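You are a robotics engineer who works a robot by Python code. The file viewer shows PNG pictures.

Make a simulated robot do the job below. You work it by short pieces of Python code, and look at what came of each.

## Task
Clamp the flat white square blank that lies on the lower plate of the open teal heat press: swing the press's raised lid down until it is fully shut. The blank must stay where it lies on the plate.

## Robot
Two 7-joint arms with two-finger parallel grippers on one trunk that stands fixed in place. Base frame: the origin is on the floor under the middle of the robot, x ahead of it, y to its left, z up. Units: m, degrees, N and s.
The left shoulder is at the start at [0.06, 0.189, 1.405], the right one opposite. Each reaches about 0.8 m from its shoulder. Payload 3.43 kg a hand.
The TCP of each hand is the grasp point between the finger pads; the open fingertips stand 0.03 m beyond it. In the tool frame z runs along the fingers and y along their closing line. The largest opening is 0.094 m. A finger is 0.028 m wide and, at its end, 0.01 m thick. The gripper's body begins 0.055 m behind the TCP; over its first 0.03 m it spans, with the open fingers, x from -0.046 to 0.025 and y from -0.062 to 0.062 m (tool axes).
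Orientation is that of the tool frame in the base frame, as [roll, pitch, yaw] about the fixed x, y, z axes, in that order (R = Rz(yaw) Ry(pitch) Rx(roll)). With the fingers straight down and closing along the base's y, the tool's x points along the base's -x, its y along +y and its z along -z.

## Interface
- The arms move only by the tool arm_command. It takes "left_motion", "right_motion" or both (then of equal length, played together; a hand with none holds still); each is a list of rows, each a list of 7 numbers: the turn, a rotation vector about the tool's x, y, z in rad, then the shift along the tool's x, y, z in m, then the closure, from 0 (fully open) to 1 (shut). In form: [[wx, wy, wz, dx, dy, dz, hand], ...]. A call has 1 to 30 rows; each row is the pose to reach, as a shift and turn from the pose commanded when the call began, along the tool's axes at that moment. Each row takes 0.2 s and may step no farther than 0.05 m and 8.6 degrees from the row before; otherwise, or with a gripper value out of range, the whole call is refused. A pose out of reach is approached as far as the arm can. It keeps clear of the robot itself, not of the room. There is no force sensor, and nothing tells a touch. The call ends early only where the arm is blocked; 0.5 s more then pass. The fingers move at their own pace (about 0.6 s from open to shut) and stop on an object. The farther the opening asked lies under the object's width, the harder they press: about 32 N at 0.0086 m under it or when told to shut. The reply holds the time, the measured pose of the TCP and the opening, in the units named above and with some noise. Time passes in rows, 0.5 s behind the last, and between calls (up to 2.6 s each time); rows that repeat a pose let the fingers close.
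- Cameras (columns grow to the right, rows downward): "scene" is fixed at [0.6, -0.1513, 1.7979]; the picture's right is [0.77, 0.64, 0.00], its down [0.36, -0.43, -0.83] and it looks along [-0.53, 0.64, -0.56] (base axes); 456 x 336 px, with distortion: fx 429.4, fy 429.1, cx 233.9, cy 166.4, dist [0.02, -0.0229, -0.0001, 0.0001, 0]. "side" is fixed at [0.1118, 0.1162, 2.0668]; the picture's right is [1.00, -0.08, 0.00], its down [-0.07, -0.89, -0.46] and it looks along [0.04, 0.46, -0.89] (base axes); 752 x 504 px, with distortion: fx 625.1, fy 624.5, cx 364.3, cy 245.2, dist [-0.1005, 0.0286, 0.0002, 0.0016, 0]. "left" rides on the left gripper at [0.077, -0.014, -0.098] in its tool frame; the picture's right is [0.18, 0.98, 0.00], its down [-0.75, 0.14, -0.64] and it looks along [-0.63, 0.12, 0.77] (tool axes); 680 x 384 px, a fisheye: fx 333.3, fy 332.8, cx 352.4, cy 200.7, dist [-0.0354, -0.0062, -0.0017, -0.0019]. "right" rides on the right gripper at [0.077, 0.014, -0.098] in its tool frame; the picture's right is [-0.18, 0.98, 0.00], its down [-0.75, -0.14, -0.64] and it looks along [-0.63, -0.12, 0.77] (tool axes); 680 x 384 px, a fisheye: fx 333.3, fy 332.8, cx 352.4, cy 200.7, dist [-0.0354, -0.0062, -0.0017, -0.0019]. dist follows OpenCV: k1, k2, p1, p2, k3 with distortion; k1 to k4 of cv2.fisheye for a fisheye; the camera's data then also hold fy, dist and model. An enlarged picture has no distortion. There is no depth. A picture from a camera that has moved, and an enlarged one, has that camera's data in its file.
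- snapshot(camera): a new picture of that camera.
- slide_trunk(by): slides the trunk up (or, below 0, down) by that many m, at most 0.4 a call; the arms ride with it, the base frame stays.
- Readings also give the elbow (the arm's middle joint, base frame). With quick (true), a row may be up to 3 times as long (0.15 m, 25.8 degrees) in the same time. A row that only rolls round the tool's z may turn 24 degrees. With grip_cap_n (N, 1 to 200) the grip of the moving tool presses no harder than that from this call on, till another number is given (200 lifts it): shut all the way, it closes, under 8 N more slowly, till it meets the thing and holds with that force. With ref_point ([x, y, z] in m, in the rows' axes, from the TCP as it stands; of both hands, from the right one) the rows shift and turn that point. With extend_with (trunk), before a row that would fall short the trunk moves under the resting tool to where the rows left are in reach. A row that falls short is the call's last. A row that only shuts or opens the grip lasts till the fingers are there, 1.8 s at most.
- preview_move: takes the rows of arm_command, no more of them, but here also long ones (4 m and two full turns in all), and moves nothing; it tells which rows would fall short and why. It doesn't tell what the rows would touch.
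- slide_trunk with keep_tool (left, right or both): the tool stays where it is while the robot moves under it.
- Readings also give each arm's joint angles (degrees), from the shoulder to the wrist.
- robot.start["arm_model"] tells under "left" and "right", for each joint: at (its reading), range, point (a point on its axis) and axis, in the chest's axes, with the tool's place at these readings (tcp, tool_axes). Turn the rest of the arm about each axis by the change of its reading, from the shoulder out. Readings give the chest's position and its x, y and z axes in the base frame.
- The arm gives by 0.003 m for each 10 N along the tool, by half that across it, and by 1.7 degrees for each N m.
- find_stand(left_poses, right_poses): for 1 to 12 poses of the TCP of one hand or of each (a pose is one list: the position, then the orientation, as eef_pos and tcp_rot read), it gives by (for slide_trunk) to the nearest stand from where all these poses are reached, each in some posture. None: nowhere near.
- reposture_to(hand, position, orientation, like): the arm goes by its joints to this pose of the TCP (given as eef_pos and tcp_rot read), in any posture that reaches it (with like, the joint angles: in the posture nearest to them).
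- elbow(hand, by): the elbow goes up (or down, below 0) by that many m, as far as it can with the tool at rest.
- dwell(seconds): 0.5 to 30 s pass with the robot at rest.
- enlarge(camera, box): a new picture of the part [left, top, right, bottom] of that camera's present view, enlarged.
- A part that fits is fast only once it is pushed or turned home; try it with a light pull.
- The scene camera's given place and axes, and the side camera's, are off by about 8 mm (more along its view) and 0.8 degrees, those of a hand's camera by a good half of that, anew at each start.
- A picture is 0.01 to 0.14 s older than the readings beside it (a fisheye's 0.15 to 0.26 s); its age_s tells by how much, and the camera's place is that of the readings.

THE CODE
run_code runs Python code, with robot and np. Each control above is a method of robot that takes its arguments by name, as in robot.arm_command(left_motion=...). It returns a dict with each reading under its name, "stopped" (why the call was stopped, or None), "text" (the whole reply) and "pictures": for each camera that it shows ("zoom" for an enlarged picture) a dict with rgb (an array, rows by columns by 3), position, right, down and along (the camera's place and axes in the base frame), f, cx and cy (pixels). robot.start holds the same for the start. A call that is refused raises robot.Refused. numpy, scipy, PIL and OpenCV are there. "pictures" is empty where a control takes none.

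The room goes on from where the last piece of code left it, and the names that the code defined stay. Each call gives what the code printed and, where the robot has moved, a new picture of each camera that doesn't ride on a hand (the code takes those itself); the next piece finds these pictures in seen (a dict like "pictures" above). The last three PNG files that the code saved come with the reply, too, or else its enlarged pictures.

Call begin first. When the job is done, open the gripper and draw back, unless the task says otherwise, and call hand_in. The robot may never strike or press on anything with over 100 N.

Request:
begin()

```text
The code runs in /workdir/runs/start0.
clock: 0.0
left_eef_pos: [0.0657, 0.4528, 1.3545]
left_tcp_rot: [-179.9, 0.0, -179.9]
left_grip_width: 0.094
left_joint angles: [88.8, 0.9, 1.1, 131.8, -0.1, 46.3, -88.7]
left_elbow: [0.0618, 0.2292, 1.7209]
right_eef_pos: [0.2845, 0.0226, 1.3767]
right_tcp_rot: [-180.0, 0.0, -180.0]
right_grip_width: 0.094
right_joint angles: [-43.2, 9.2, -4.8, 122.8, 0.0, 52.9, 43.3]
right_elbow: [0.111, -0.1401, 1.7201]
trunk travel left (down, up): [-0.977, 0.013]
chest position: [-0.0005, 0.0008, 1.4042]
chest axes: [[1.0, -0.0004, 0.0], [0.0004, 1.0, -0.0011], [0.0, 0.0011, 1.0]]
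at 0 s; pictures: scene, side
```

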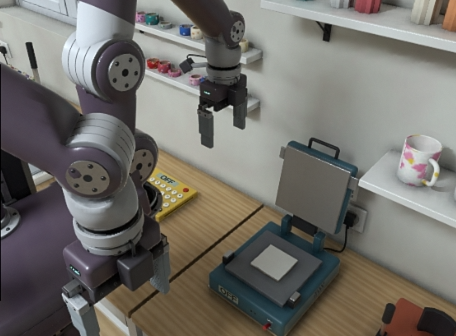

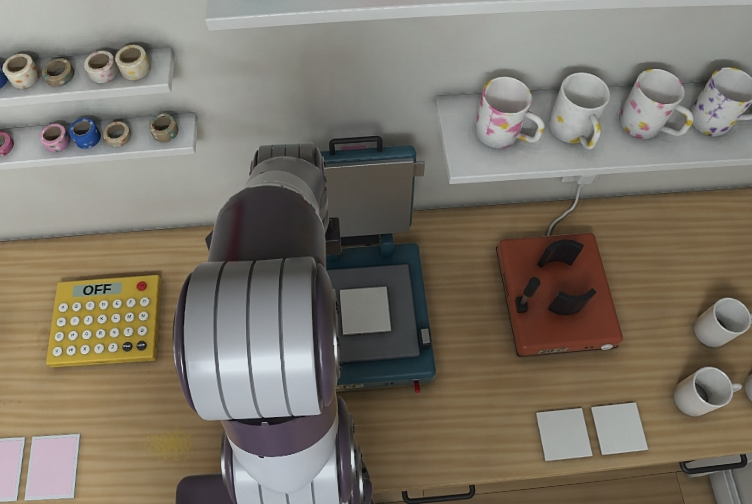

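```python
import numpy as np, cv2
from PIL import Image
s=robot.start
print(s.keys())
for k,v in s.items():
    if k not in('pictures',): print(k, v)
for c,p in s['pictures'].items():
    print(c,{k:v for k,v in p.items() if k!='rgb'})
r=robot.enlarge(camera='scene',box=[190,120,380,336])
Image.fromarray(r['pictures']['zoom']['rgb']).save('z1.png')
print({k:v for k,v in r['pictures']['zoom'].items() if k!='rgb'})
r=robot.enlarge(camera='side',box=[280,120,480,410])
Image.fromarray(r['pictures']['zoom']['rgb']).save('z2.png')
r=robot.snapshot(camera='left')
Image.fromarray(r['pictures']['left']['rgb']).save('l.png')
print({k:v for k,v in r['pictures']['left'].items() if k!='rgb'})
```

```text
dict_keys(['stopped', 'text', 'clock', 'left_eef_pos', 'left_tcp_rot', 'left_grip_width', 'left_joint angles', 'left_elbow', 'right_eef_pos', 'right_tcp_rot', 'right_grip_width', 'right_joint angles', 'right_elbow', 'trunk travel left (down, up)', 'chest position', 'chest axes', 'pictures', 'arm_model'])
stopped None
text clock: 0.0
left_eef_pos: [0.0657, 0.4528, 1.3545]
left_tcp_rot: [-179.9, 0.0, -179.9]
left_grip_width: 0.094
left_joint angles: [88.8, 0.9, 1.1, 131.8, -0.1, 46.3, -88.7]
left_elbow: [0.0618, 0.2292, 1.7209]
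right_eef_pos: [0.2845, 0.0226, 1.3767]
right_tcp_rot: [-180.0, 0.0, -180.0]
right_grip_width: 0.094
right_joint angles: [-43.2, 9.2, -4.8, 122.8, 0.0, 52.9, 43.3]
right_elbow: [0.111, -0.1401, 1.7201]
trunk travel left (down, up): [-0.977, 0.013]
chest position: [-0.0005, 0.0008, 1.4042]
chest axes: [[1.0, -0.0004, 0.0], [0.0004, 1.0, -0.0011], [0.0, 0.0011, 1.0]]
clock 0.0
left_eef_pos [0.0657, 0.4528, 1.3545]
left_tcp_rot [-179.9, 0.0, -179.9]
left_grip_width 0.094
left_joint angles [88.8, 0.9, 1.1, 131.8, -0.1, 46.3, -88.7]
left_elbow [0.0618, 0.2292, 1.7209]
right_eef_pos [0.2845, 0.0226, 1.3767]
right_tcp_rot [-180.0, 0.0, -180.0]
right_grip_width 0.094
right_joint angles [-43.2, 9.2, -4.8, 122.8, 0.0, 52.9, 43.3]
right_elbow [0.111, -0.1401, 1.7201]
trunk travel left (down, up) [-0.977, 0.013]
chest position [-0.0005, 0.0008, 1.4042]
chest axes [[1.0, -0.0004, 0.0], [0.0004, 1.0, -0.0011], [0.0, 0.0011, 1.0]]
arm_model {'left': {'at': [88.79, 0.86, 1.06, 131.75, -0.07, 46.31, -88.74], 'range': [[-129.0, 129.0], [-18.0, 155.0], [-26.0, 95.0], [2.0, 147.0], [-164.0, 164.0], [-115.0, 55.0], [-172.0, 172.0]], 'point': [[0.06, 0.1874, -0.0994], [0.06, 0.1873, 0.0006], [0.06, 0.1895, 0.1594], [0.0609, 0.2293, 0.3169], [0.0627, 0.3159, 0.2823], [0.0655, 0.449, 0.1555], [0.0654, 0.4491, 0.0855]], 'axis': [[0.0, -0.0011, 1.0], [-0.9998, 0.0211, 0.0], [-0.9998, 0.0211, 0.0], [-0.9998, 0.0211, 0.0], [-0.0153, -0.7239, 0.6897], [-0.9998, 0.022, 0.0009], [0.0009, -0.0015, 1.0]], 'slides': [False, False, False, False, False, False, False], 'tcp': [0.0653, 0.4493, -0.0495], 'tool_axes': [[-1.0, -0.0001, 0.0009], [-0.0001, 1.0, 0.0015], [-0.0009, 0.0015, -1.0]]}, 'right': {'at': [-43.25, 9.21, -4.84, 122.75, 0.01, 52.88, 43.26], 'range': [[-129.0, 129.0], [-18.0, 155.0], [-26.0,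 95.0], [2.0, 147.0], [-164.0, 164.0], [-115.0, 55.0], [-172.0, 172.0]], 'point': [[0.06, -0.1903, -0.0998], [0.06, -0.1904, 0.0002], [0.0785, -0.1731, 0.1569], [0.1125, -0.1413, 0.3126], [0.178, -0.0797, 0.2881], [0.2848, 0.0209, 0.1772], [0.2848, 0.021, 0.1072]], 'axis': [[0.0, 0.0011, -1.0], [-0.6851, 0.7284, 0.0008], [-0.6851, 0.7284, 0.0008], [-0.6851, 0.7284, 0.0008], [0.5808, 0.547, -0.6029], [-0.6851, 0.7285, 0.0009], [0.0, 0.0012, -1.0]], 'slides': [False, False, False, False, False, False, False], 'tcp': [0.2848, 0.0212, -0.0278], 'tool_axes': [[-1.0, 0.0003, 0.0], [0.0003, 1.0, 0.0012], [0.0, 0.0012, -1.0]]}}
scene {'position': array([ 0.6   , -0.1513,  1.7979]), 'right': array([0.7667, 0.642 , 0.    ]), 'down': array([ 0.3596, -0.4294, -0.8284]), 'along': array([-0.5319,  0.6352, -0.5601]), 'f': 429.4, 'cx': 233.9, 'cy': 166.4, 'fy': 429.1, 'dist': array([ 0.02  , -0.0229, -0.0001,  0.0001,  0.    ]), 'model': 'radial', 'age_s': 0.056}
right {'position': array([0.209 , 0.0372, 1.4738]), 'right': array([ 1.854e-01,  9.827e-01, -3.000e-04]), 'down': array([ 0.7533, -0.1418,  0.6422]), 'along': array([ 0.631 , -0.1193, -0.7665]), 'f': 333.3, 'cx': 352.4, 'cy': 200.7, 'fy': 332.8, 'dist': array([-0.0354, -0.0062, -0.0017, -0.0019]), 'model': 'fisheye', 'age_s': 0.259}
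left {'position': array([-0.0122,  0.4395,  1.4527]), 'right': array([-1.84e-01,  9.83e-01, -2.00e-04]), 'down': array([0.7533, 0.141 , 0.6424]), 'along': array([ 0.6314,  0.1181, -0.7664]), 'f': 333.3, 'cx': 352.4, 'cy': 200.7, 'fy': 332.8, 'dist': array([-0.0354, -0.0062, -0.0017, -0.0019]), 'model': 'fisheye', 'age_s': 0.183}
side {'position': array([0.1118, 0.1162, 2.0668]), 'right': array([ 0.9966, -0.0827,  0.    ]), 'down': array([-0.0735, -0.8858, -0.4582]), 'along': array([ 0.0379,  0.4566, -0.8889]), 'f': 625.1, 'cx': 364.3, 'cy': 245.2, 'fy': 624.5, 'dist': array([-0.1005,  0.0286,  0.0002,  0.0016,  0.    ]), 'model': 'radial', 'age_s': 0.087}
{'position': array([ 0.6   , -0.1513,  1.7979]), 'right': array([0.7667, 0.642 , 0.    ]), 'down': array([ 0.3596, -0.4294, -0.8284]), 'along': array([-0.5319,  0.6352, -0.5601]), 'f': 664.8, 'cx': 149.1, 'cy': 71.8, 'age_s': 0.056}
{'position': array([-0.0122,  0.4395,  1.4527]), 'right': array([-1.84e-01,  9.83e-01, -2.00e-04]), 'down': array([0.7533, 0.141 , 0.6424]), 'along': array([ 0.6314,  0.1181, -0.7664]), 'f': 333.3, 'cx': 352.4, 'cy': 200.7, 'fy': 332.8, 'dist': array([-0.0354, -0.0062, -0.0017, -0.0019]), 'model': 'fisheye', 'age_s': 0.183}
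at 0 s; pictures: z1.png, z2.png, l.png
```

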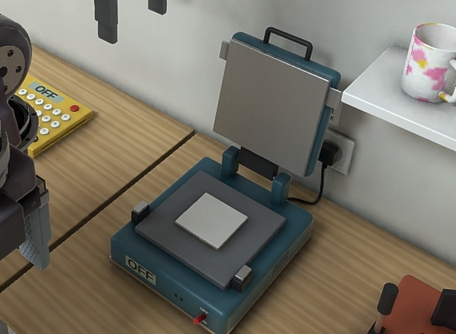

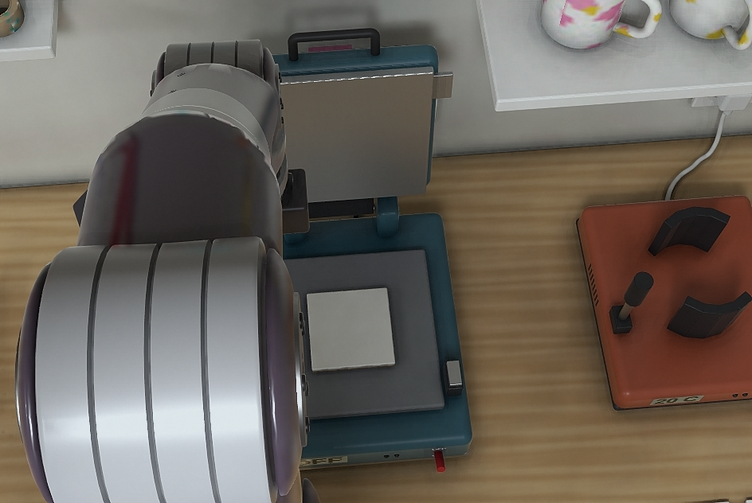

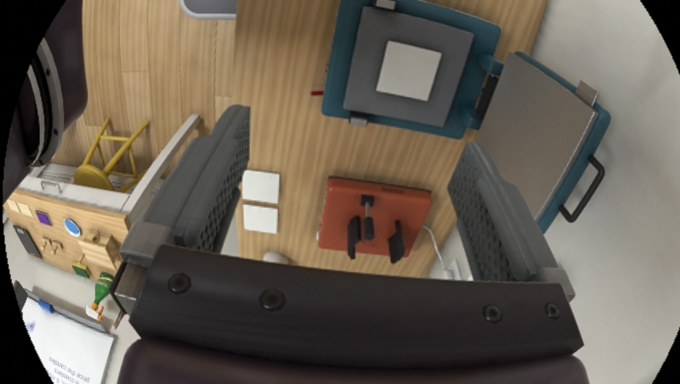

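```python
from scipy.spatial.transform import Rotation as Rot
def ray(p,u,v):
    K=np.array([[p['f'],0,p['cx']],[0,p.get('fy',p['f']),p['cy']],[0,0,1.]])
    pt=np.array([[[u,v]]],float)
    m=p.get('model')
    if m=='fisheye':
        n=cv2.fisheye.undistortPoints(pt,K,np.array(p['dist']))[0,0]
    elif m=='radial':
        n=cv2.undistortPoints(pt,K,np.array(p['dist']))[0,0]
    else:
        n=np.array([(u-p['cx'])/p['f'],(v-p['cy'])/p['f']])
    d=n[0]*np.array(p['right'])+n[1]*np.array(p['down'])+np.array(p['along'])
    return np.array(p['position']),d/np.linalg.norm(d)
def tri(*rays):
    A=np.zeros((3,3));b=np.zeros(3)
    for o,d in rays:
        M=np.eye(3)-np.outer(d,d);A+=M;b+=M@o
    x=np.linalg.solve(A,b)
    return x,[float(np.linalg.norm(np.cross(x-o,d))) for o,d in rays]
def proj(p,X):
    X=np.atleast_2d(X)-np.array(p['position'])
    c=np.stack([X@np.array(p['right']),X@np.array(p['down']),X@np.array(p['along'])],1)
    K=np.array([[p['f'],0,p['cx']],[0,p.get('fy',p['f']),p['cy']],[0,0,1.]])
    m=p.get('model')
    if m=='fisheye':
        return cv2.fisheye.projectPoints(c[None],np.zeros(3),np.zeros(3),K,np.array(p['dist']))[0][0]
    return cv2.projectPoints(c,np.zeros(3),np.zeros(3),K,np.array(p['dist']) if m else None)[0][:,0]
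def zoom(cam,box,name):
    r=robot.enlarge(camera=cam,box=box);p=r['pictures']['zoom']
    Image.fromarray(p['rgb']).save(name);print(name,p['rgb'].shape);return p
A1=zoom('scene',[255,125,375,265],'z1.png')
A2=zoom('side',[310,120,440,270],'z2.png')
A3=zoom('left',[420,30,640,250],'z3.png')
```

```text
z1.png (334, 456, 3)
z2.png (503, 752, 3)
z3.png (680, 680, 3)
at 0 s; pictures: z1.png, z2.png, z3.png
```

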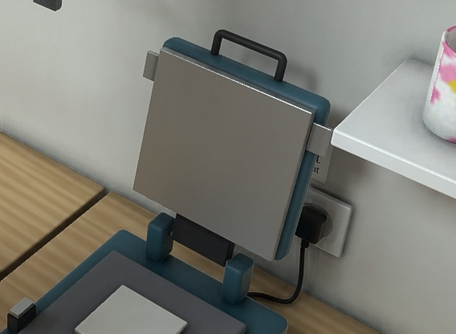

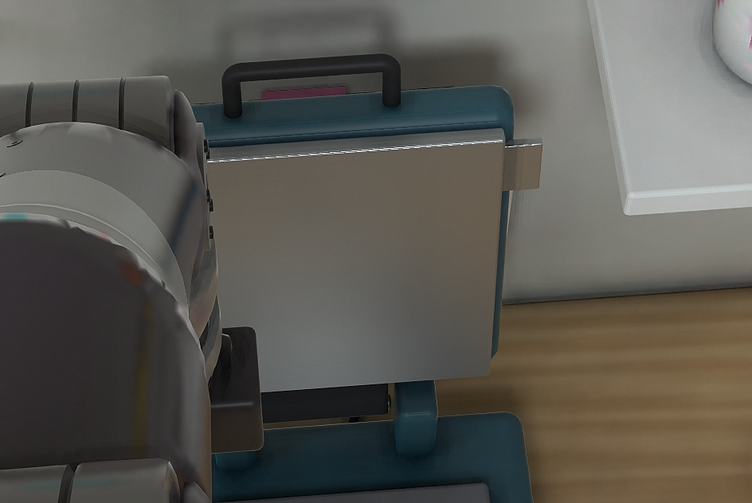

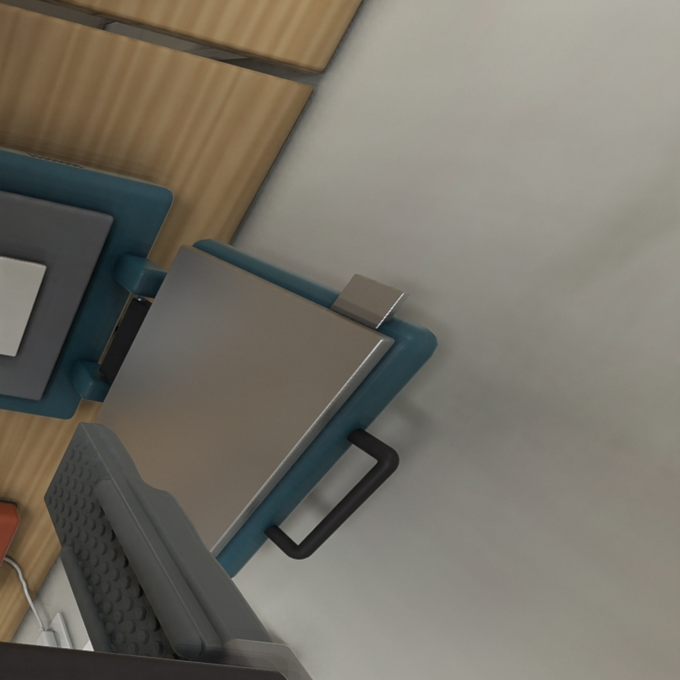

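```python
np.set_printoptions(precision=4,suppress=True)
P={'hL':[(A1,220,34),(A2,234,72),(A3,390,459)],
'hR':[(A1,282,57),(A2,391,63),(A3,300,551)],
'fL':[(A1,215,53),(A2,233,114),(A3,355,436)],
'fR':[(A1,278,79),(A2,391,103),(A3,271,532)],
'pTL':[(A1,161,50),(A3,385,337)],
'pTR':[(A1,313,111),(A2,503,140)],
'pBL':[(A1,134,190),(A3,183,245)],
'pBR':[(A1,273,260),(A2,489,375)],
}
for k,v in P.items():
    x,e=tri(*[ray(*a) for a in v]);print(k,x,np.round(e,4))
B1=zoom('scene',[200,210,350,336],'z1.png')
B2=zoom('side',[320,220,450,400],'z2.png')
B3=zoom('left',[300,0,520,160],'z3.png')
```

```text
hL [0.1066 0.7727 1.191 ] [0.0037 0.0046 0.0048]
hR [0.1873 0.773  1.1904] [0.0047 0.0055 0.0053]
fL [0.1055 0.7648 1.1679] [0.0045 0.004  0.0046]
fR [0.1891 0.7652 1.167 ] [0.0036 0.0037 0.0037]
pTL [0.0448 0.7422 1.1603] [0.0037 0.0037]
pTR [0.2483 0.7334 1.1704] [0.0006 0.0006]
pBL [0.0446 0.703  0.9716] [0.0039 0.0039]
pBR [0.2486 0.697  0.9807] [0.0001 0.0001]
z1.png (334, 456, 3)
z2.png (503, 752, 3)
z3.png (680, 680, 3)
at 0 s; pictures: z1.png, z2.png, z3.png
```

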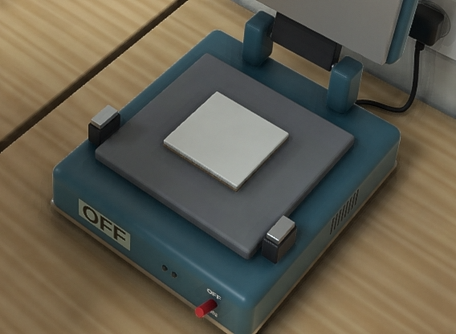

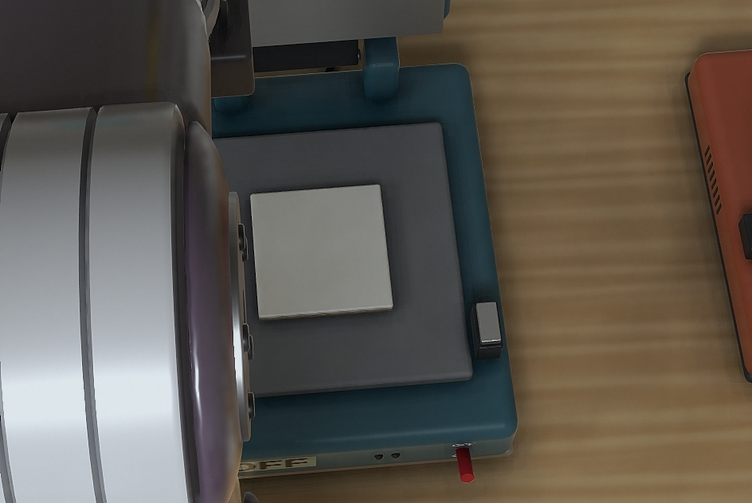

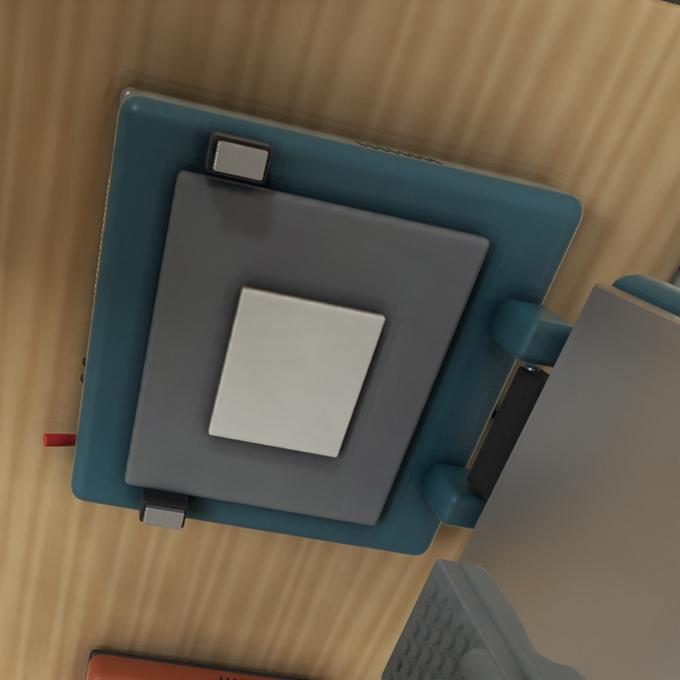

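```python
Q={'blank_BL(back-left)':[(B1,217,92),(B2,251,194),(B3,385,317)],
'blank_BR':[(B1,289,133),(B2,380,185),(B3,337,457)],
'blank_FR':[(B1,236,187),(B2,392,308),(B3,209,434)],
'blank_FL':[(B1,164,140),(B2,259,317),(B3,243,287)],
'plate_BL':[(B1,207,53),(B3,489,239)],
'plate_BR':[(B1,354,138),(B2,441,124),(B3,376,524)],
'plate_FR':[(B1,250,257),(B2,471,377),(B3,126,483)],
'plate_FL':[(B1,95,151),(B3,178,171)],
'catchR':[(B1,281,228),(B2,487,322),(B3,163,517)],
'catchL':[(B1,104,116),(B3,241,160)],
'switch':[(B1,199,312),(B2,467,478),(B3,45,440)],
'hingeL':[(B1,272,38),(B3,531,370)],
'hingeR':[(B1,334,66),(B2,359,56)],
}
for k,v in Q.items():
    x,e=tri(*[ray(*a) for a in v]);print(k,x,np.round(e,4))
```

```text
blank_BL(back-left) [0.0982 0.6152 0.9046] [0.002  0.0061 0.0061]
blank_BR [0.1922 0.6161 0.9025] [0.0026 0.0064 0.0056]
blank_FR [0.1917 0.5213 0.9026] [0.0021 0.006  0.0045]
blank_FL [0.0978 0.5212 0.9061] [0.0018 0.006  0.0059]
plate_BL [0.0434 0.666  0.8945] [0.0044 0.0044]
plate_BR [0.2433 0.6684 0.8872] [0.0029 0.007  0.0054]
plate_FR [0.2441 0.4713 0.8869] [0.0017 0.0048 0.0036]
plate_FL [0.0436 0.4698 0.8964] [0.0028 0.0028]
catchR [0.2566 0.5025 0.9089] [0.002  0.0057 0.0048]
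catchL [0.0298 0.5019 0.9137] [0.0019 0.0019]
switch [0.2336 0.4066 0.8619] [0.0024 0.0064 0.0044]
hingeL [0.1028 0.7131 0.9206] [0.0016 0.0016]
hingeR [0.1902 0.7043 0.9378] [0.0009 0.0009]
at 0 s; pictures: none, as the robot has not moved
```

```python
S=s['pictures']['scene'];D=s['pictures']['side'];L0=s['pictures']['left']
W={'mugshelf front':[(A1,332,137),(A2,624,196)],
'mugshelf back':[(A1,407,60),(D,437,97)],
'upper shelf front':[(S,261,5),(D,208,28)],
'small shelf front':[(S,259,103),(D,195,152)],
'small shelf2 front':[(S,262,54),(D,171,90)],
'table corner':[(A1,106,189),(A3,313,88)],
}
for k,v in W.items():
    x,e=tri(*[ray(*a) for a in v]);print(k,x,np.round(e,4))
Image.fromarray(S['rgb']).resize((1368,1008),Image.LANCZOS).save('z1.png')
Image.fromarray(robot.snapshot(camera='right')['pictures']['right']['rgb']).save('z2.png')
```

```text
mugshelf front [0.2984 0.6757 1.1937] [0.0028 0.0028]
mugshelf back [0.3011 0.8432 1.2047] [0.0014 0.0014]
upper shelf front [-0.0232  0.6874  1.546 ] [0.003 0.003]
small shelf front [-0.1003  0.7616  1.2359] [0.0262 0.0262]
small shelf2 front [-0.1024  0.7702  1.3798] [0.0265 0.0265]
table corner [-0.0827  0.8251  0.8316] [0.0029 0.0029]
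at 0 s; pictures: z1.png, z2.png
```

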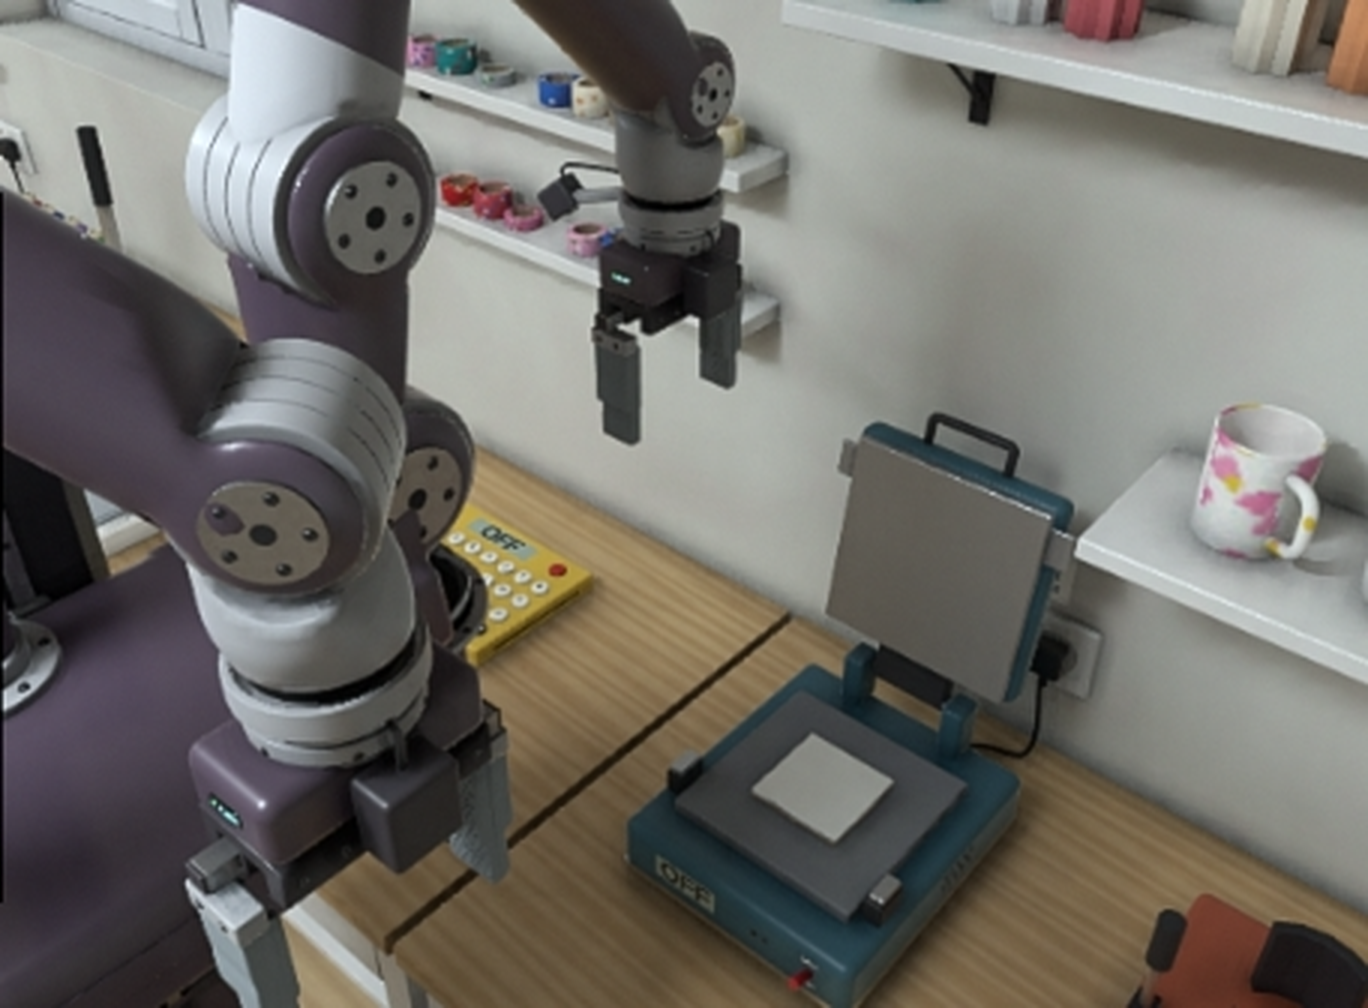

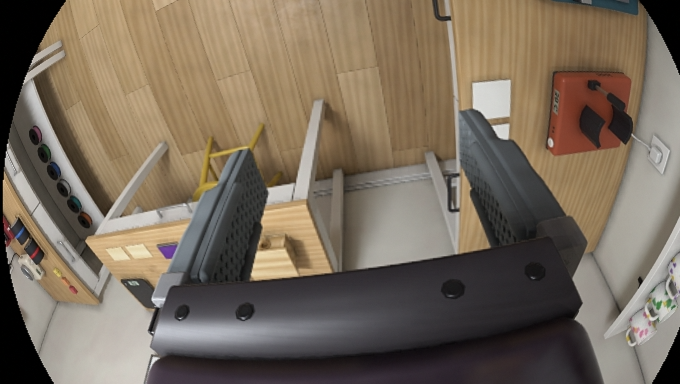

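```python
def Rphi(phi):
    a=np.radians(phi)
    return np.array([[-1,0,0],[0,np.cos(a),np.sin(a)],[0,np.sin(a),-np.cos(a)]]).T
def rpy(R): return Rot.from_matrix(R).as_euler('xyz',degrees=True)
def Rof(e): return Rot.from_euler('xyz',e,degrees=True).as_matrix()
cmd={'p':np.array(s['left_eef_pos']),'R':Rof(s['left_tcp_rot']),'g':0.0}
def rows_for(poses):
    out=[]
    for p,R,g in poses:
        w=Rot.from_matrix(cmd['R'].T@R).as_rotvec();d=cmd['R'].T@(np.array(p)-cmd['p'])
        out.append([*map(float,w),*map(float,d),float(g)])
    return out
def line(p,R,g=None,step=0.025,astep=5,p0=None,R0=None):
    p0=cmd['p'] if p0 is None else p0;R0=cmd['R'] if R0 is None else R0
    g=cmd['g'] if g is None else g
    p=np.array(p);w=Rot.from_matrix(R0.T@R).as_rotvec()
    n=max(1,int(np.ceil(max(np.linalg.norm(p-p0)/step,np.degrees(np.linalg.norm(w))/astep))))
    return [(p0+(p-p0)*t,R0@Rot.from_rotvec(w*t).as_matrix(),g) for t in np.arange(1,n+1)/n]
def show(r):
    print('stopped:',r['stopped'],'| t',r['clock'],'pos',r['left_eef_pos'],'rot',r['left_tcp_rot'],'w',r['left_grip_width'],'\n  q',r['left_joint angles'],'elbow',r['left_elbow'],'chest',r['chest position'])
    print('  meas-cmd',np.array(r['left_eef_pos'])-cmd['p'], 'rot err',np.degrees(Rot.from_matrix(Rof(r['left_tcp_rot'])@cmd['R'].T).as_rotvec()).round(2))
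def go(poses,**kw):
    r=robot.arm_command(left_motion=rows_for(poses),**kw)
    cmd['p'],cmd['R'],cmd['g']=np.array(poses[-1][0]),poses[-1][1],poses[-1][2]
    show(r)
    if r['stopped']: print(r['text'])
    return r
H=np.array([0.145,0.714,0.926]);rad=0.2715
def hpos(th): # th: angle of handle above the horizontal (toward -y)
    a=np.radians(th);return H+rad*np.array([0,-np.cos(a),np.sin(a)])
for ph0,ph1 in[(20,60),(20,45),(25,75)]:
    poses=[]
    for th in np.linspace(102.5,1,8):
        ph=ph0+(ph1-ph0)*(102.5-th)/101.5;R=Rphi(ph)
        poses.append((hpos(th)-0.018*R[:,2],R,0.0))
    print(ph0,ph1)
    print(robot.preview_move(left_motion=rows_for(poses))['text'])
    print(robot.find_stand(left_poses=[[*map(float,p),*map(float,rpy(R))] for p,R,g in poses])['text'])
```

```text
20 60
left hand would fall short: row 6, 7, 8 (row 6: joint 3, 6 at its end (1 is at the shoulder); short by 0.013 m and 2.0 degrees; another posture of the arm reaches the last pose; with extend_with the robot looks for a place from which the rows are in reach)
by: 0.0
20 45
left hand would fall short: row 8 (row 8: joint 3, 6 at its end (1 is at the shoulder); short by 0.068 m and 4.0 degrees; another posture of the arm reaches the last pose; with extend_with the robot looks for a place from which the rows are in reach)
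by: 0.0
25 75
left hand would fall short: row 6, 7, 8 (row 6: joint 3, 6 at its end (1 is at the shoulder); short by 0.073 m and 8.0 degrees; another posture of the arm reaches the last pose; with extend_with the robot looks for a place from which the rows are in reach)
by: 0.0
at 0 s; pictures: scene, side
```

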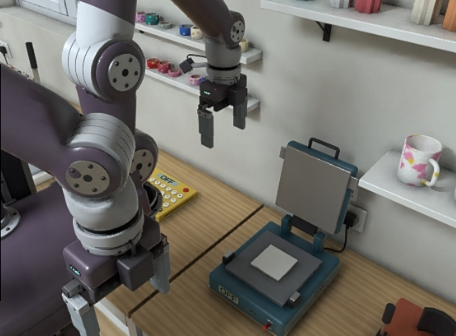

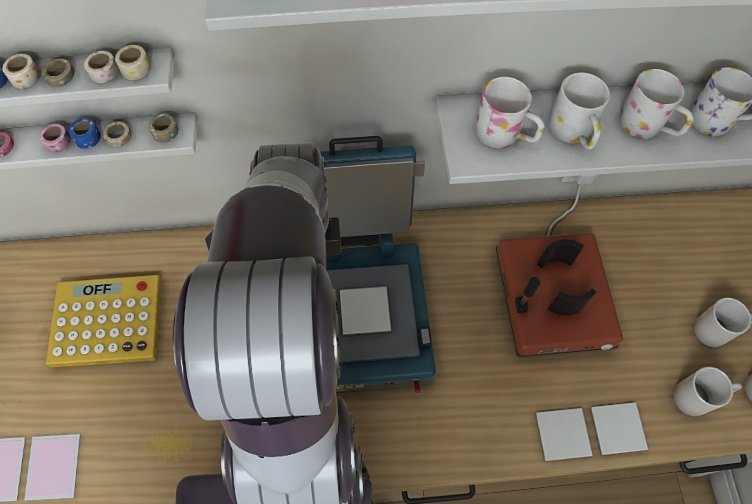

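```python
from scipy.optimize import least_squares
AM=s['arm_model']['left']
at=np.radians(AM['at']);rng=np.radians(AM['range']);pts=np.array(AM['point']);axs=np.array(AM['axis']);axs/=np.linalg.norm(axs,axis=1)[:,None]
T0=np.array(AM['tcp']);R00=Rot.from_matrix(np.array(AM['tool_axes']).T).as_matrix()
def rod(a,t):
    K=np.array([[0,-a[2],a[1]],[a[2],0,-a[0]],[-a[1],a[0],0]]);return np.eye(3)+np.sin(t)*K+(1-np.cos(t))*K@K
def fk(q,cz=1.4042):
    R=np.eye(3);t=np.array([0,0.001,cz]);Ps=[];As=[]
    for i in range(7):
        Ps.append(R@pts[i]+t);As.append(R@axs[i])
        Ri=rod(axs[i],q[i]-at[i]);t=t+R@(pts[i]-Ri@pts[i]);R=R@Ri
    return R@T0+t,R@R00,np.array(Ps),np.array(As)
def ik(p,R,q0,cz,it=60,mar=np.radians(3)):
    q=q0.copy();lo=rng[:,0]+mar;hi=rng[:,1]-mar
    for k in range(it):
        x,Rx,Ps,As=fk(q,cz)
        e=np.r_[p-x,0.3*Rot.from_matrix(R@Rx.T).as_rotvec()]
        if np.linalg.norm(e)<2e-4:break
        J=np.r_[np.cross(As,x-Ps).T,0.3*As.T]
        free=np.ones(7,bool)
        for _ in range(3):
            Jf=J*free;dq=Jf.T@np.linalg.solve(Jf@Jf.T+1e-4*np.eye(6),e)
            bad=((q<=lo+1e-9)&(dq<0))|((q>=hi-1e-9)&(dq>0))
            if not bad.any():break
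            free&=~bad
        m=np.abs(dq).max()
        if m>0.3:dq*=0.3/m
        q=np.clip(q+dq,lo,hi)
    return q,np.linalg.norm(e)
def Rtool(phi,beta=0,flip=False):
    R=Rphi(phi)@Rot.from_euler('y',-beta,degrees=True).as_matrix()
    return R@np.diag([-1,-1,1.]) if flip else R
print(Rtool(0,20)[:,2])
def path(ph0,ph1,b0,b1,cz,q0,flip=False,n=21):
    qs=[];q=q0
    for t in np.linspace(0,1,n):
        R=Rtool(ph0+(ph1-ph0)*t,b0+(b1-b0)*t,flip);p=hpos(102.5-101.5*t)-0.018*R[:,2]
        q,e=ik(p,R,q,cz)
        if e>1e-3:return np.degrees(qs),False
        qs.append(q)
    return np.degrees(qs),True
import time
t0=time.time()
seeds={'A':np.radians([80,40,20,60,0,35,-90]),'B+':np.radians([80,40,20,60,140,-35,130]),'B-':np.radians([80,40,20,60,-140,-35,50])}
for cz in(1.404,1.3,1.2):
  for ph0,ph1 in[(25,60),(25,45),(40,60),(40,80)]:
    for b in(0,-15,15,-30,30):
      for k,q0 in seeds.items():
        qs,ok=path(ph0,ph1,b,b,cz,q0)
        if ok: print(cz,ph0,ph1,b,k,qs[0].round(),qs[-1].round(),'maxstep',np.abs(np.diff(qs,axis=0)).max().round())
print(time.time()-t0)
```

```text
[ 0.342   0.     -0.9397]
1.404 25 60 15 B- [  87.   45.   23.   65. -146.  -25.   62.] [ 68.  72.  88.  49.   4. -90. -79.] maxstep 34.0
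1.404 25 60 30 B- [  93.   48.   26.   58. -124.  -39.   38.] [107.  74.  87.  44. -45. -81. -93.] maxstep 10.0
1.404 25 45 -15 A [ 74.  48.  25.  55. -36.  38. -44.] [  35.   53.   90.   50. -114.   51.   90.] maxstep 11.0
1.404 25 45 -15 B- [ 74.  67. -17.  82. -40.  34. -40.] [  35.   55.   83.   56. -116.   52.   93.] maxstep 21.0
1.404 25 45 15 B- [  87.   45.   23.   65. -146.  -25.   62.] [ 75.  56.  91.  59.  -4. -72. -78.] maxstep 29.0
1.404 25 45 30 B- [  93.   48.   26.   58. -124.  -39.   38.] [103.  59.  90.  52. -43. -67. -82.] maxstep 9.0
1.404 40 60 15 B- [  87.   28.   56.   53. -103.  -13.   16.] [ 68.  72.  88.  49.   4. -90. -79.] maxstep 25.0
1.404 40 60 30 B- [ 93.  36.  47.  55. -95. -32.   3.] [107.  74.  86.  45. -45. -81. -93.] maxstep 9.0
1.404 40 80 15 B- [  87.   28.   56.   53. -103.  -13.   16.] [  57.   96.   78.   32.   18. -106.  -79.] maxstep 25.0
1.404 40 80 30 B- [ 93.  36.  47.  55. -95. -32.   3.] [ 113.   96.   77.   30.  -52.  -95. -103.] maxstep 10.0
1.3 25 60 15 B- [  87.   37.   17.   67. -156.  -36.   73.] [ 68.  43.  92.  80.   4. -95. -79.] maxstep 36.0
1.3 25 60 30 B- [  93.   39.   20.   62. -134.  -46.   51.] [107.  44.  92.  75. -44. -85. -97.] maxstep 14.0
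1.3 25 45 -15 A [ 74.  40.  19.  58. -29.  48. -54.] [  35.   21.   92.   78. -113.   50.   89.] maxstep 12.0
1.3 25 45 15 B- [  87.   37.   17.   67. -156.  -36.   73.] [ 75.  25.  92.  89.  -4. -73. -78.] maxstep 32.0
1.3 25 45 30 B- [  93.   39.   20.   62. -134.  -46.   51.] [103.  29.  92.  83. -42. -68. -83.] maxstep 11.0
1.3 40 60 15 B- [  87.   24.   34.   72. -127.  -16.   41.] [ 68.  43.  92.  80.   4. -95. -79.] maxstep 30.0
1.3 40 60 30 B- [  93.   27.   36.   66. -109.  -34.   19.] [107.  44.  92.  75. -44. -85. -97.] maxstep 11.0
1.3 40 80 30 B- [  93.   27.   36.   66. -109.  -34.   19.] [ 113.   64.   90.   58.  -53. -101. -110.] maxstep 12.0
1.2 25 60 30 B- [  93.   36.   12.   59. -142.  -57.   63.] [107.  11.  92. 102. -45. -82. -94.] maxstep 14.0
1.2 25 45 0 A [ 80.  36.   7.  61.  -5.  52. -78.] [  49.   -9.   86.  113. -144.   52.   98.] maxstep 28.0
1.2 25 45 30 B- [  93.   36.   12.   59. -142.  -57.   63.] [103.  -2.  88. 109. -45. -62. -76.] maxstep 12.0
1.2 40 60 15 B- [  87.   22.   20.   75. -150.  -26.   65.] [ 68.  10.  92. 108.   4. -90. -79.] maxstep 31.0
1.2 40 60 30 B- [  93.   23.   25.   69. -124.  -40.   39.] [107.  11.  92. 102. -45. -82. -94.] maxstep 11.0
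1.2 40 80 30 B- [  93.   23.   25.   69. -124.  -40.   39.] [ 113.   36.   92.   88.  -54. -103. -113.] maxstep 14.0
9.55746054649353
at 0 s; pictures: none, as the robot has not moved
```

```python
for cz in (1.40,1.35,1.30):
    qs,ok=path(20,70,30,30,cz,np.radians([93,44,22,60,-130,-42,45]),n=11)
    print(cz,ok)
    for q in qs:
        x,R,Ps,As=fk(np.radians(q),cz);print('  ',q.round(),'elbow',Ps[3].round(2),'wrist',Ps[5].round(2))
cz=1.35
Rg=Rtool(20,30)
for p in ([0.10,0.55,1.30],[0.10,0.62,1.30]):
    q,e=ik(np.array(p),Rg,np.radians([95,15,10,105,-120,-40,35]),cz);print(p,np.degrees(q).round(),e)
    for t in np.linspace(0,1,6):
        x,R,Ps,As=fk(at+(q-at)*t,cz);print('   ',x.round(3),R[:,2].round(2),Ps[5].round(2))
```

```text
1.4 True
   [  93.   52.   21.   56. -132.  -44.   48.] elbow [0.05 0.47 1.51] wrist [0.03 0.71 1.37]
   [  93.   35.   34.   70. -117.  -36.   28.] elbow [0.05 0.44 1.55] wrist [0.03 0.64 1.37]
   [ 94.  21.  50.  77. -98. -32.   5.] elbow [0.05 0.4  1.57] wrist [0.03 0.58 1.36]
   [ 95.   7.  67.  80. -80. -33. -16.] elbow [0.05 0.37 1.57] wrist [0.03 0.52 1.34]
   [ 96.  -4.  83.  81. -66. -37. -35.] elbow [0.05 0.34 1.56] wrist [0.03 0.46 1.31]
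   [ 97.  -7.  92.  85. -52. -46. -54.] elbow [0.04 0.33 1.54] wrist [0.03 0.41 1.28]
   [ 99.   6.  92.  88. -43. -60. -72.] elbow [0.03 0.35 1.5 ] wrist [0.03 0.36 1.23]
   [101.  24.  92.  83. -41. -74. -85.] elbow [0.02 0.38 1.45] wrist [0.03 0.32 1.18]
   [104.  43.  92.  71. -42. -83. -93.] elbow [0.01 0.38 1.38] wrist [0.03 0.29 1.12]
   [107.  62.  91.  54. -46. -87. -97.] elbow [0.01 0.36 1.32] wrist [0.03 0.27 1.06]
   [110.  83.  84.  37. -49. -89. -99.] elbow [0.01 0.34 1.26] wrist [0.03 0.26 1.  ]
1.35 True
   [  93.   47.   18.   58. -136.  -47.   53.] elbow [0.05 0.46 1.49] wrist [0.03 0.71 1.37]
   [  93.   31.   30.   73. -123.  -38.   36.] elbow [0.05 0.42 1.53] wrist [0.03 0.64 1.37]
   [  94.   17.   43.   83. -106.  -33.   15.] elbow [0.05 0.39 1.55] wrist [0.03 0.58 1.36]
   [ 95.   3.  59.  88. -88. -33.  -7.] elbow [0.05 0.35 1.56] wrist [0.03 0.52 1.34]
   [ 96. -10.  75.  91. -72. -35. -27.] elbow [0.05 0.32 1.54] wrist [0.03 0.46 1.31]
   [ 97. -15.  84.  96. -57. -43. -48.] elbow [0.05 0.31 1.53] wrist [0.03 0.41 1.28]
   [ 99. -12.  92.  97. -47. -54. -65.] elbow [0.04 0.32 1.5 ] wrist [0.03 0.36 1.23]
   [101.   7.  92.  95. -42. -70. -81.] elbow [0.03 0.36 1.45] wrist [0.03 0.32 1.18]
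   [104.  29.  92.  85. -42. -83. -93.] elbow [0.01 0.38 1.38] wrist [0.03 0.29 1.12]
   [107.  49.  92.  70. -45. -89. -99.] elbow [0.   0.37 1.31] wrist [0.03 0.27 1.06]
   [ 110.   68.   90.   51.  -49.  -91. -102.] elbow [-0.    0.35  1.25] wrist [0.03 0.26 1.  ]
1.3 True
   [  93.   44.   15.   59. -139.  -52.   59.] elbow [0.05 0.45 1.47] wrist [0.03 0.71 1.37]
   [  93.   28.   25.   75. -129.  -42.   43.] elbow [0.05 0.41 1.51] wrist [0.03 0.64 1.37]
   [  94.   14.   36.   87. -114.  -35.   25.] elbow [0.05 0.37 1.53] wrist [0.03 0.58 1.36]
   [ 95.  -0.  49.  94. -97. -33.   3.] elbow [0.05 0.33 1.54] wrist [0.03 0.52 1.34]
   [ 96. -14.  65.  99. -80. -34. -17.] elbow [0.05 0.29 1.53] wrist [0.03 0.46 1.31]
   [ 97. -14.  66. 110. -59. -42. -45.] elbow [0.05 0.3  1.52] wrist [0.03 0.41 1.28]
   [ 99. -15.  78. 112. -49. -52. -62.] elbow [0.04 0.3  1.5 ] wrist [0.03 0.36 1.23]
   [101. -12.  92. 106. -44. -64. -75.] elbow [0.04 0.31 1.45] wrist [0.03 0.32 1.18]
   [104.  12.  92.  98. -43. -80. -90.] elbow [0.02 0.36 1.38] wrist [0.03 0.29 1.12]
   [ 107.   34.   92.   85.  -45.  -90. -100.] elbow [0.   0.38 1.31] wrist [0.03 0.27 1.06]
   [ 110.   54.   91.   67.  -49.  -94. -104.] elbow [-0.01  0.37  1.24] wrist [0.03 0.26 1.  ]
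[0.1, 0.55, 1.3] [ 102.    6.   14.  119. -126.  -43.   31.] 0.00018270595913745188
    [0.065 0.45  1.3  ] [-0.  0. -1.] [0.07 0.45 1.51]
    [0.01  0.525 1.309] [-0.21  0.32 -0.92] [0.05 0.46 1.5 ]
    [0.003 0.59  1.331] [-0.18  0.59 -0.78] [0.04 0.47 1.49]
    [0.035 0.623 1.341] [ 0.04  0.71 -0.7 ] [0.03 0.48 1.48]
    [0.078 0.609 1.328] [ 0.32  0.61 -0.72] [0.01 0.48 1.48]
    [0.1  0.55 1.3 ] [ 0.5   0.3  -0.81] [-0.    0.49  1.47]
[0.1, 0.62, 1.3] [ 100.   18.   10.  105. -130.  -45.   39.] 2.7981328596967313e-05
    [0.065 0.45  1.3  ] [-0.  0. -1.] [0.07 0.45 1.51]
    [0.012 0.545 1.314] [-0.21  0.35 -0.91] [0.06 0.47 1.5 ]
    [0.009 0.628 1.341] [-0.17  0.64 -0.75] [0.04 0.5  1.5 ]
    [0.045 0.674 1.353] [ 0.08  0.75 -0.65] [0.03 0.52 1.49]
    [0.088 0.669 1.337] [ 0.36  0.63 -0.69] [0.01 0.54 1.48]
    [0.1  0.62 1.3 ] [ 0.5   0.3  -0.81] [-0.    0.56  1.47]
at 0 s; pictures: none, as the robot has not moved
```

```python
r=robot.slide_trunk(by=-0.04);cmd['p']=cmd['p']+[0,0,-0.04];show(r)
p=np.array([0.10,0.55,1.30])
r=robot.reposture_to(hand='left',position=p.tolist(),orientation=rpy(Rg).tolist(),like=[102,6,16,117,-124,-42,29])
cmd['p'],cmd['R']=p,Rg;show(r);print(r['text'])
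def snap(name,cam='left'):
    p=robot.snapshot(camera=cam)['pictures'][cam];Image.fromarray(p['rgb']).save(name);return p
robot.dwell(seconds=0.5)
C1=snap('l.png')
```

```text
stopped: None | t 1.1 pos [0.0659, 0.4522, 1.3143] rot [-179.8, 0.0, -179.9] w 0.094 
  q [88.9, 1.0, 0.9, 131.8, -0.1, 46.3, -88.9] elbow [0.0609, 0.2318, 1.6817] chest [-0.0009, 0.0016, 1.365]
  meas-cmd [ 0.0002 -0.0006 -0.0002] rot err [-0.1 -0.  -0. ]
stopped: None | t 4.3 pos [0.0995, 0.5508, 1.3006] rot [157.0, 28.1, 168.8] w 0.094 
  q [101.9, 13.5, 2.2, 126.9, -121.7, -40.5, 25.8] elbow [0.039, 0.3008, 1.6601] chest [0.0, 0.002, 1.3649]
  meas-cmd [-0.0005  0.0008  0.0006] rot err [ 0.16 -0.11  0.07]
clock: 4.3
left_eef_pos: [0.0995, 0.5508, 1.3006]
left_tcp_rot: [157.0, 28.1, 168.8]
left_grip_width: 0.094
left_joint angles: [101.9, 13.5, 2.2, 126.9, -121.7, -40.5, 25.8]
left_elbow: [0.039, 0.3008, 1.6601]
right_eef_pos: [0.2852, 0.0246, 1.3382]
right_tcp_rot: [-180.0, 0.0, -180.0]
right_grip_width: 0.094
right_joint angles: [-43.3, 8.8, -4.6, 122.3, 0.0, 53.4, 43.3]
right_elbow: [0.1123, -0.1422, 1.6747]
trunk travel left (down, up): [-0.937, 0.053]
chest position: [0.0, 0.002, 1.3649]
chest axes: [[1.0, 0.0, 0.0001], [0.0, 1.0, -0.0012], [-0.0001, 0.0012, 1.0]]
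at 5 s; pictures: scene, side, l.png
```

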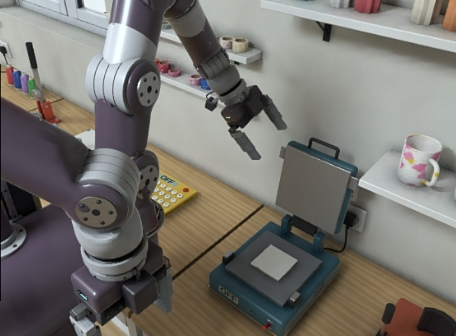

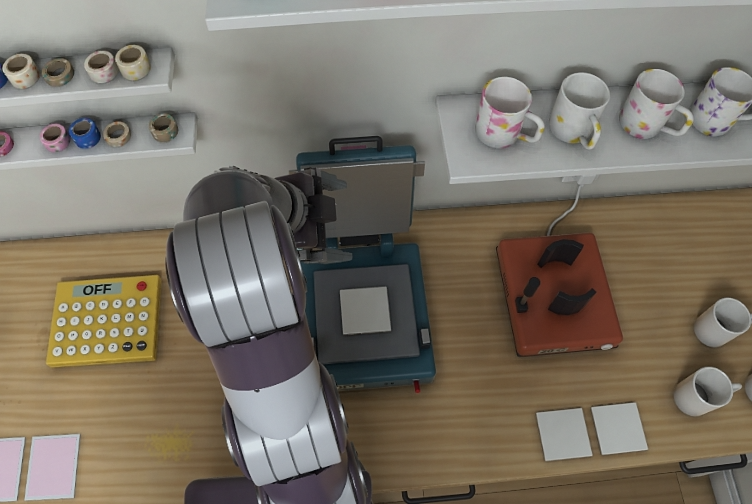

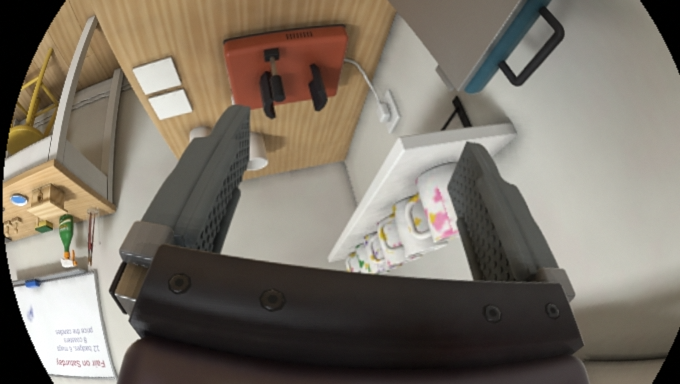

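```python
REF_side=zoom('side',[280,125,460,400],'ref_side.png')
REF_side2=zoom('side',[290,230,450,400],'ref_side2.png')
C1z=zoom('left',[420,0,600,120],'c1z.png')
pth=line([-0.06,0.58,1.28],Rg)+line([-0.06,0.58,1.12],Rg,p0=np.array([-0.06,0.58,1.28]))
print(robot.preview_move(left_motion=rows_for(pth))['text'])
```

```text
ref_side.png (503, 752, 3)
ref_side2.png (503, 752, 3)
c1z.png (680, 680, 3)
every row is in reach
at 5 s; pictures: scene, side, ref_side.png, ref_side2.png, c1z.png
```

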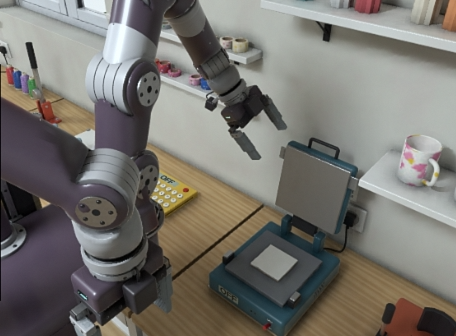

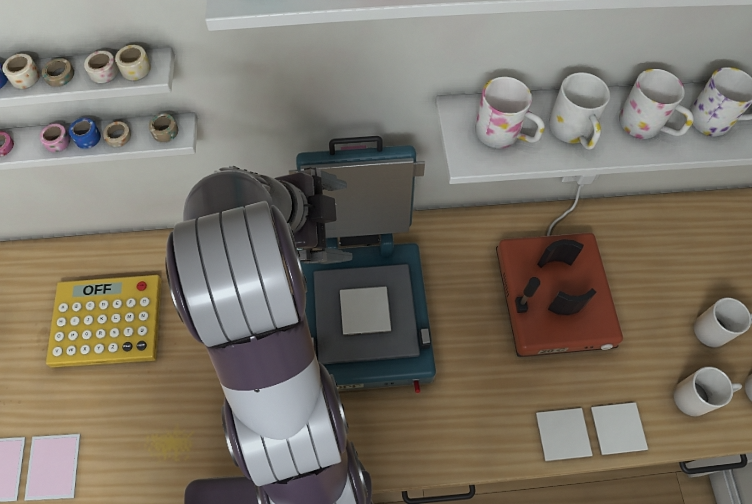

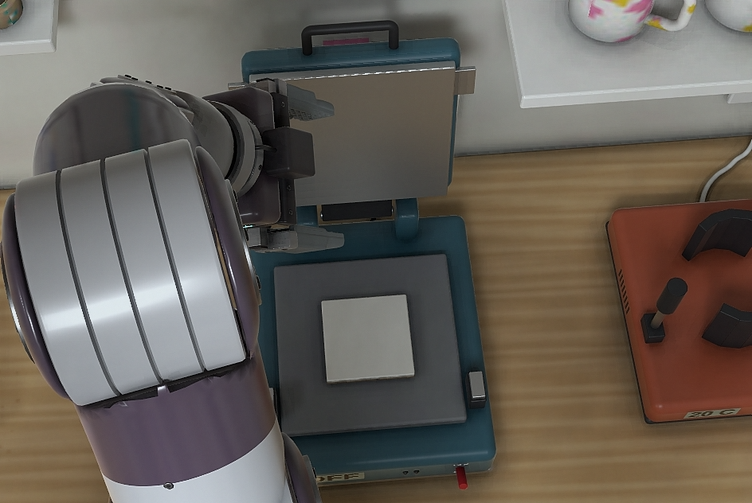

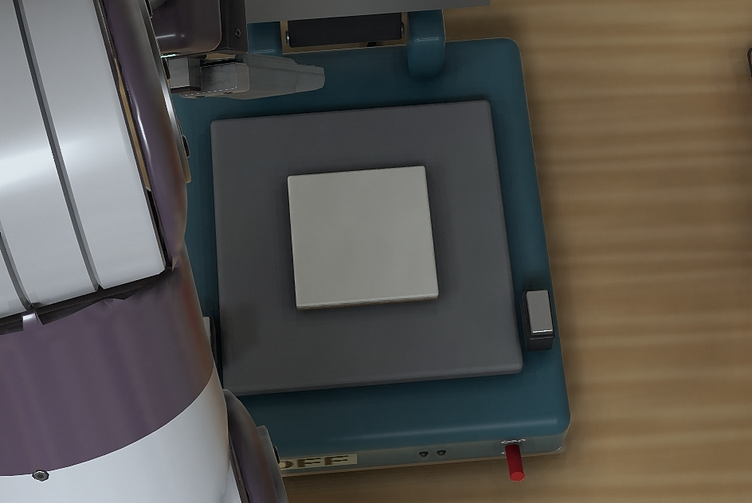

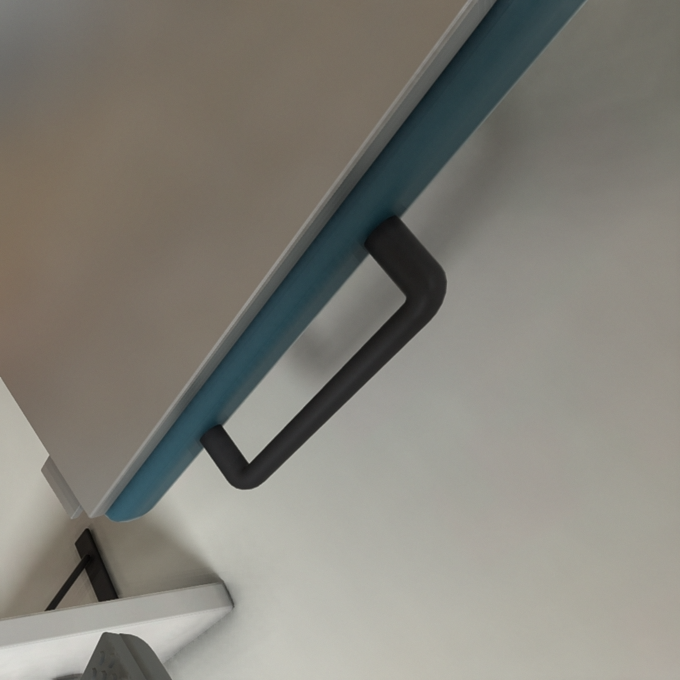

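```python
r=go(pth);robot.dwell(seconds=0.5)
C2=snap('l.png')
print(proj(C2,[[0.1,0.714,0.926],[0.106,0.773,1.19],[0.045,0.47,0.9]]))
u,v=proj(C2,[[0.1,0.69,0.94]])[0]
C2z=zoom('left',[int(u-90),max(0,int(v-90)),int(u+90),max(0,int(v-90))+180],'c2z.png')
```

```text
stopped: None | t 8.6 pos [-0.0617, 0.5831, 1.1216] rot [157.4, 28.0, 168.8] w 0.094 
  q [123.9, 46.7, 11.3, 100.9, -119.3, -41.6, -3.2] elbow [-0.09, 0.4127, 1.5289] chest [-0.0008, 0.0015, 1.3651]
  meas-cmd [-0.0017  0.0031  0.0016] rot err [-0.16  0.06 -0.12]
[[397.7706  67.6986]
 [520.0566 278.3951]
 [171.1937  46.5674]]
c2z.png (680, 680, 3)
at 9 s; pictures: scene, side, l.png, c2z.png
```

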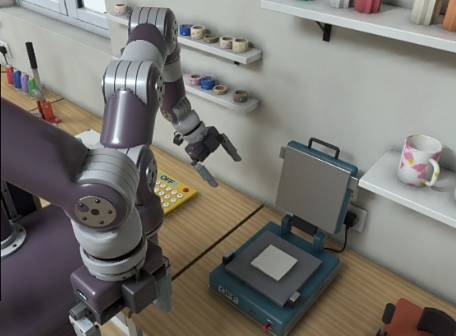

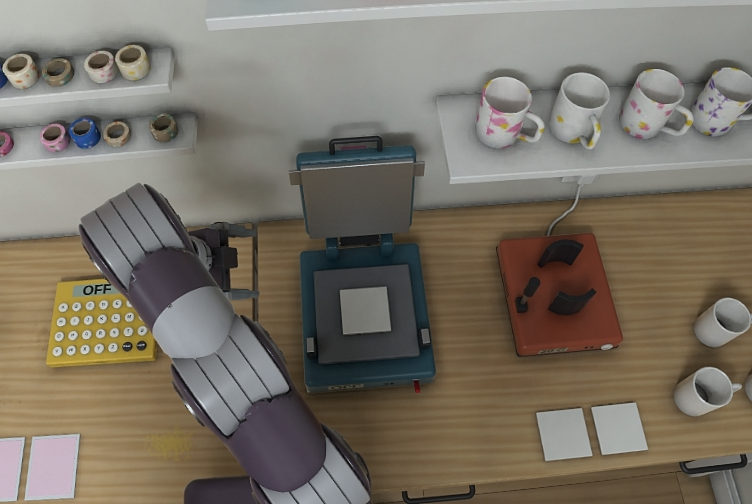

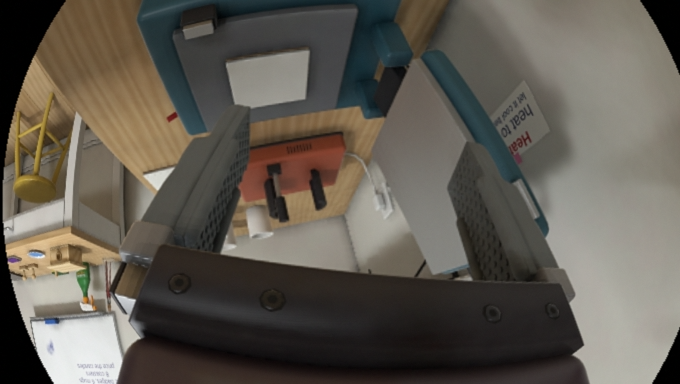

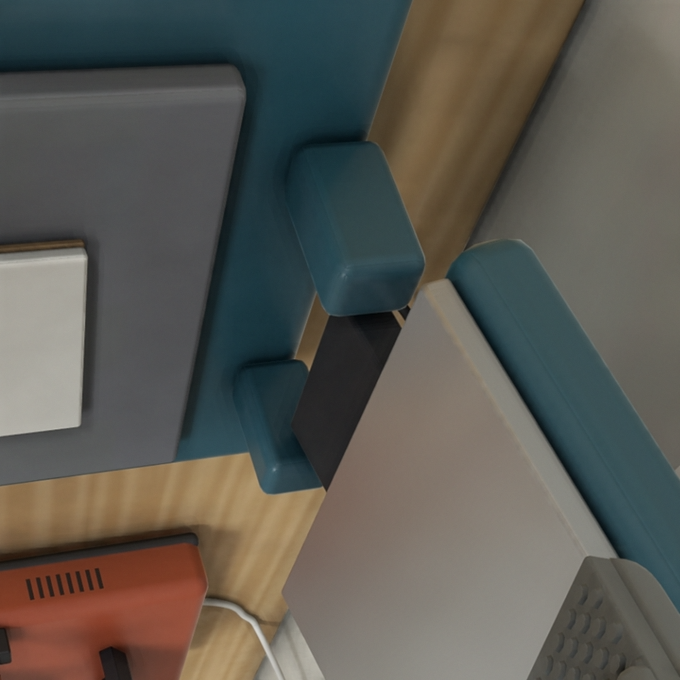

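```python
N=zoom('left',[470,65,570,175],'n.png')
Image.fromarray(N['rgb']).rotate(-125,expand=True).save('n.png')
C2b=zoom('left',[150,0,380,140],'c2b.png')
D2=zoom('side',[280,125,440,275],'d2.png')
```

```text
n.png (680, 680, 3)
c2b.png (680, 680, 3)
d2.png (503, 752, 3)
at 9 s; pictures: n.png, c2b.png, d2.png
```

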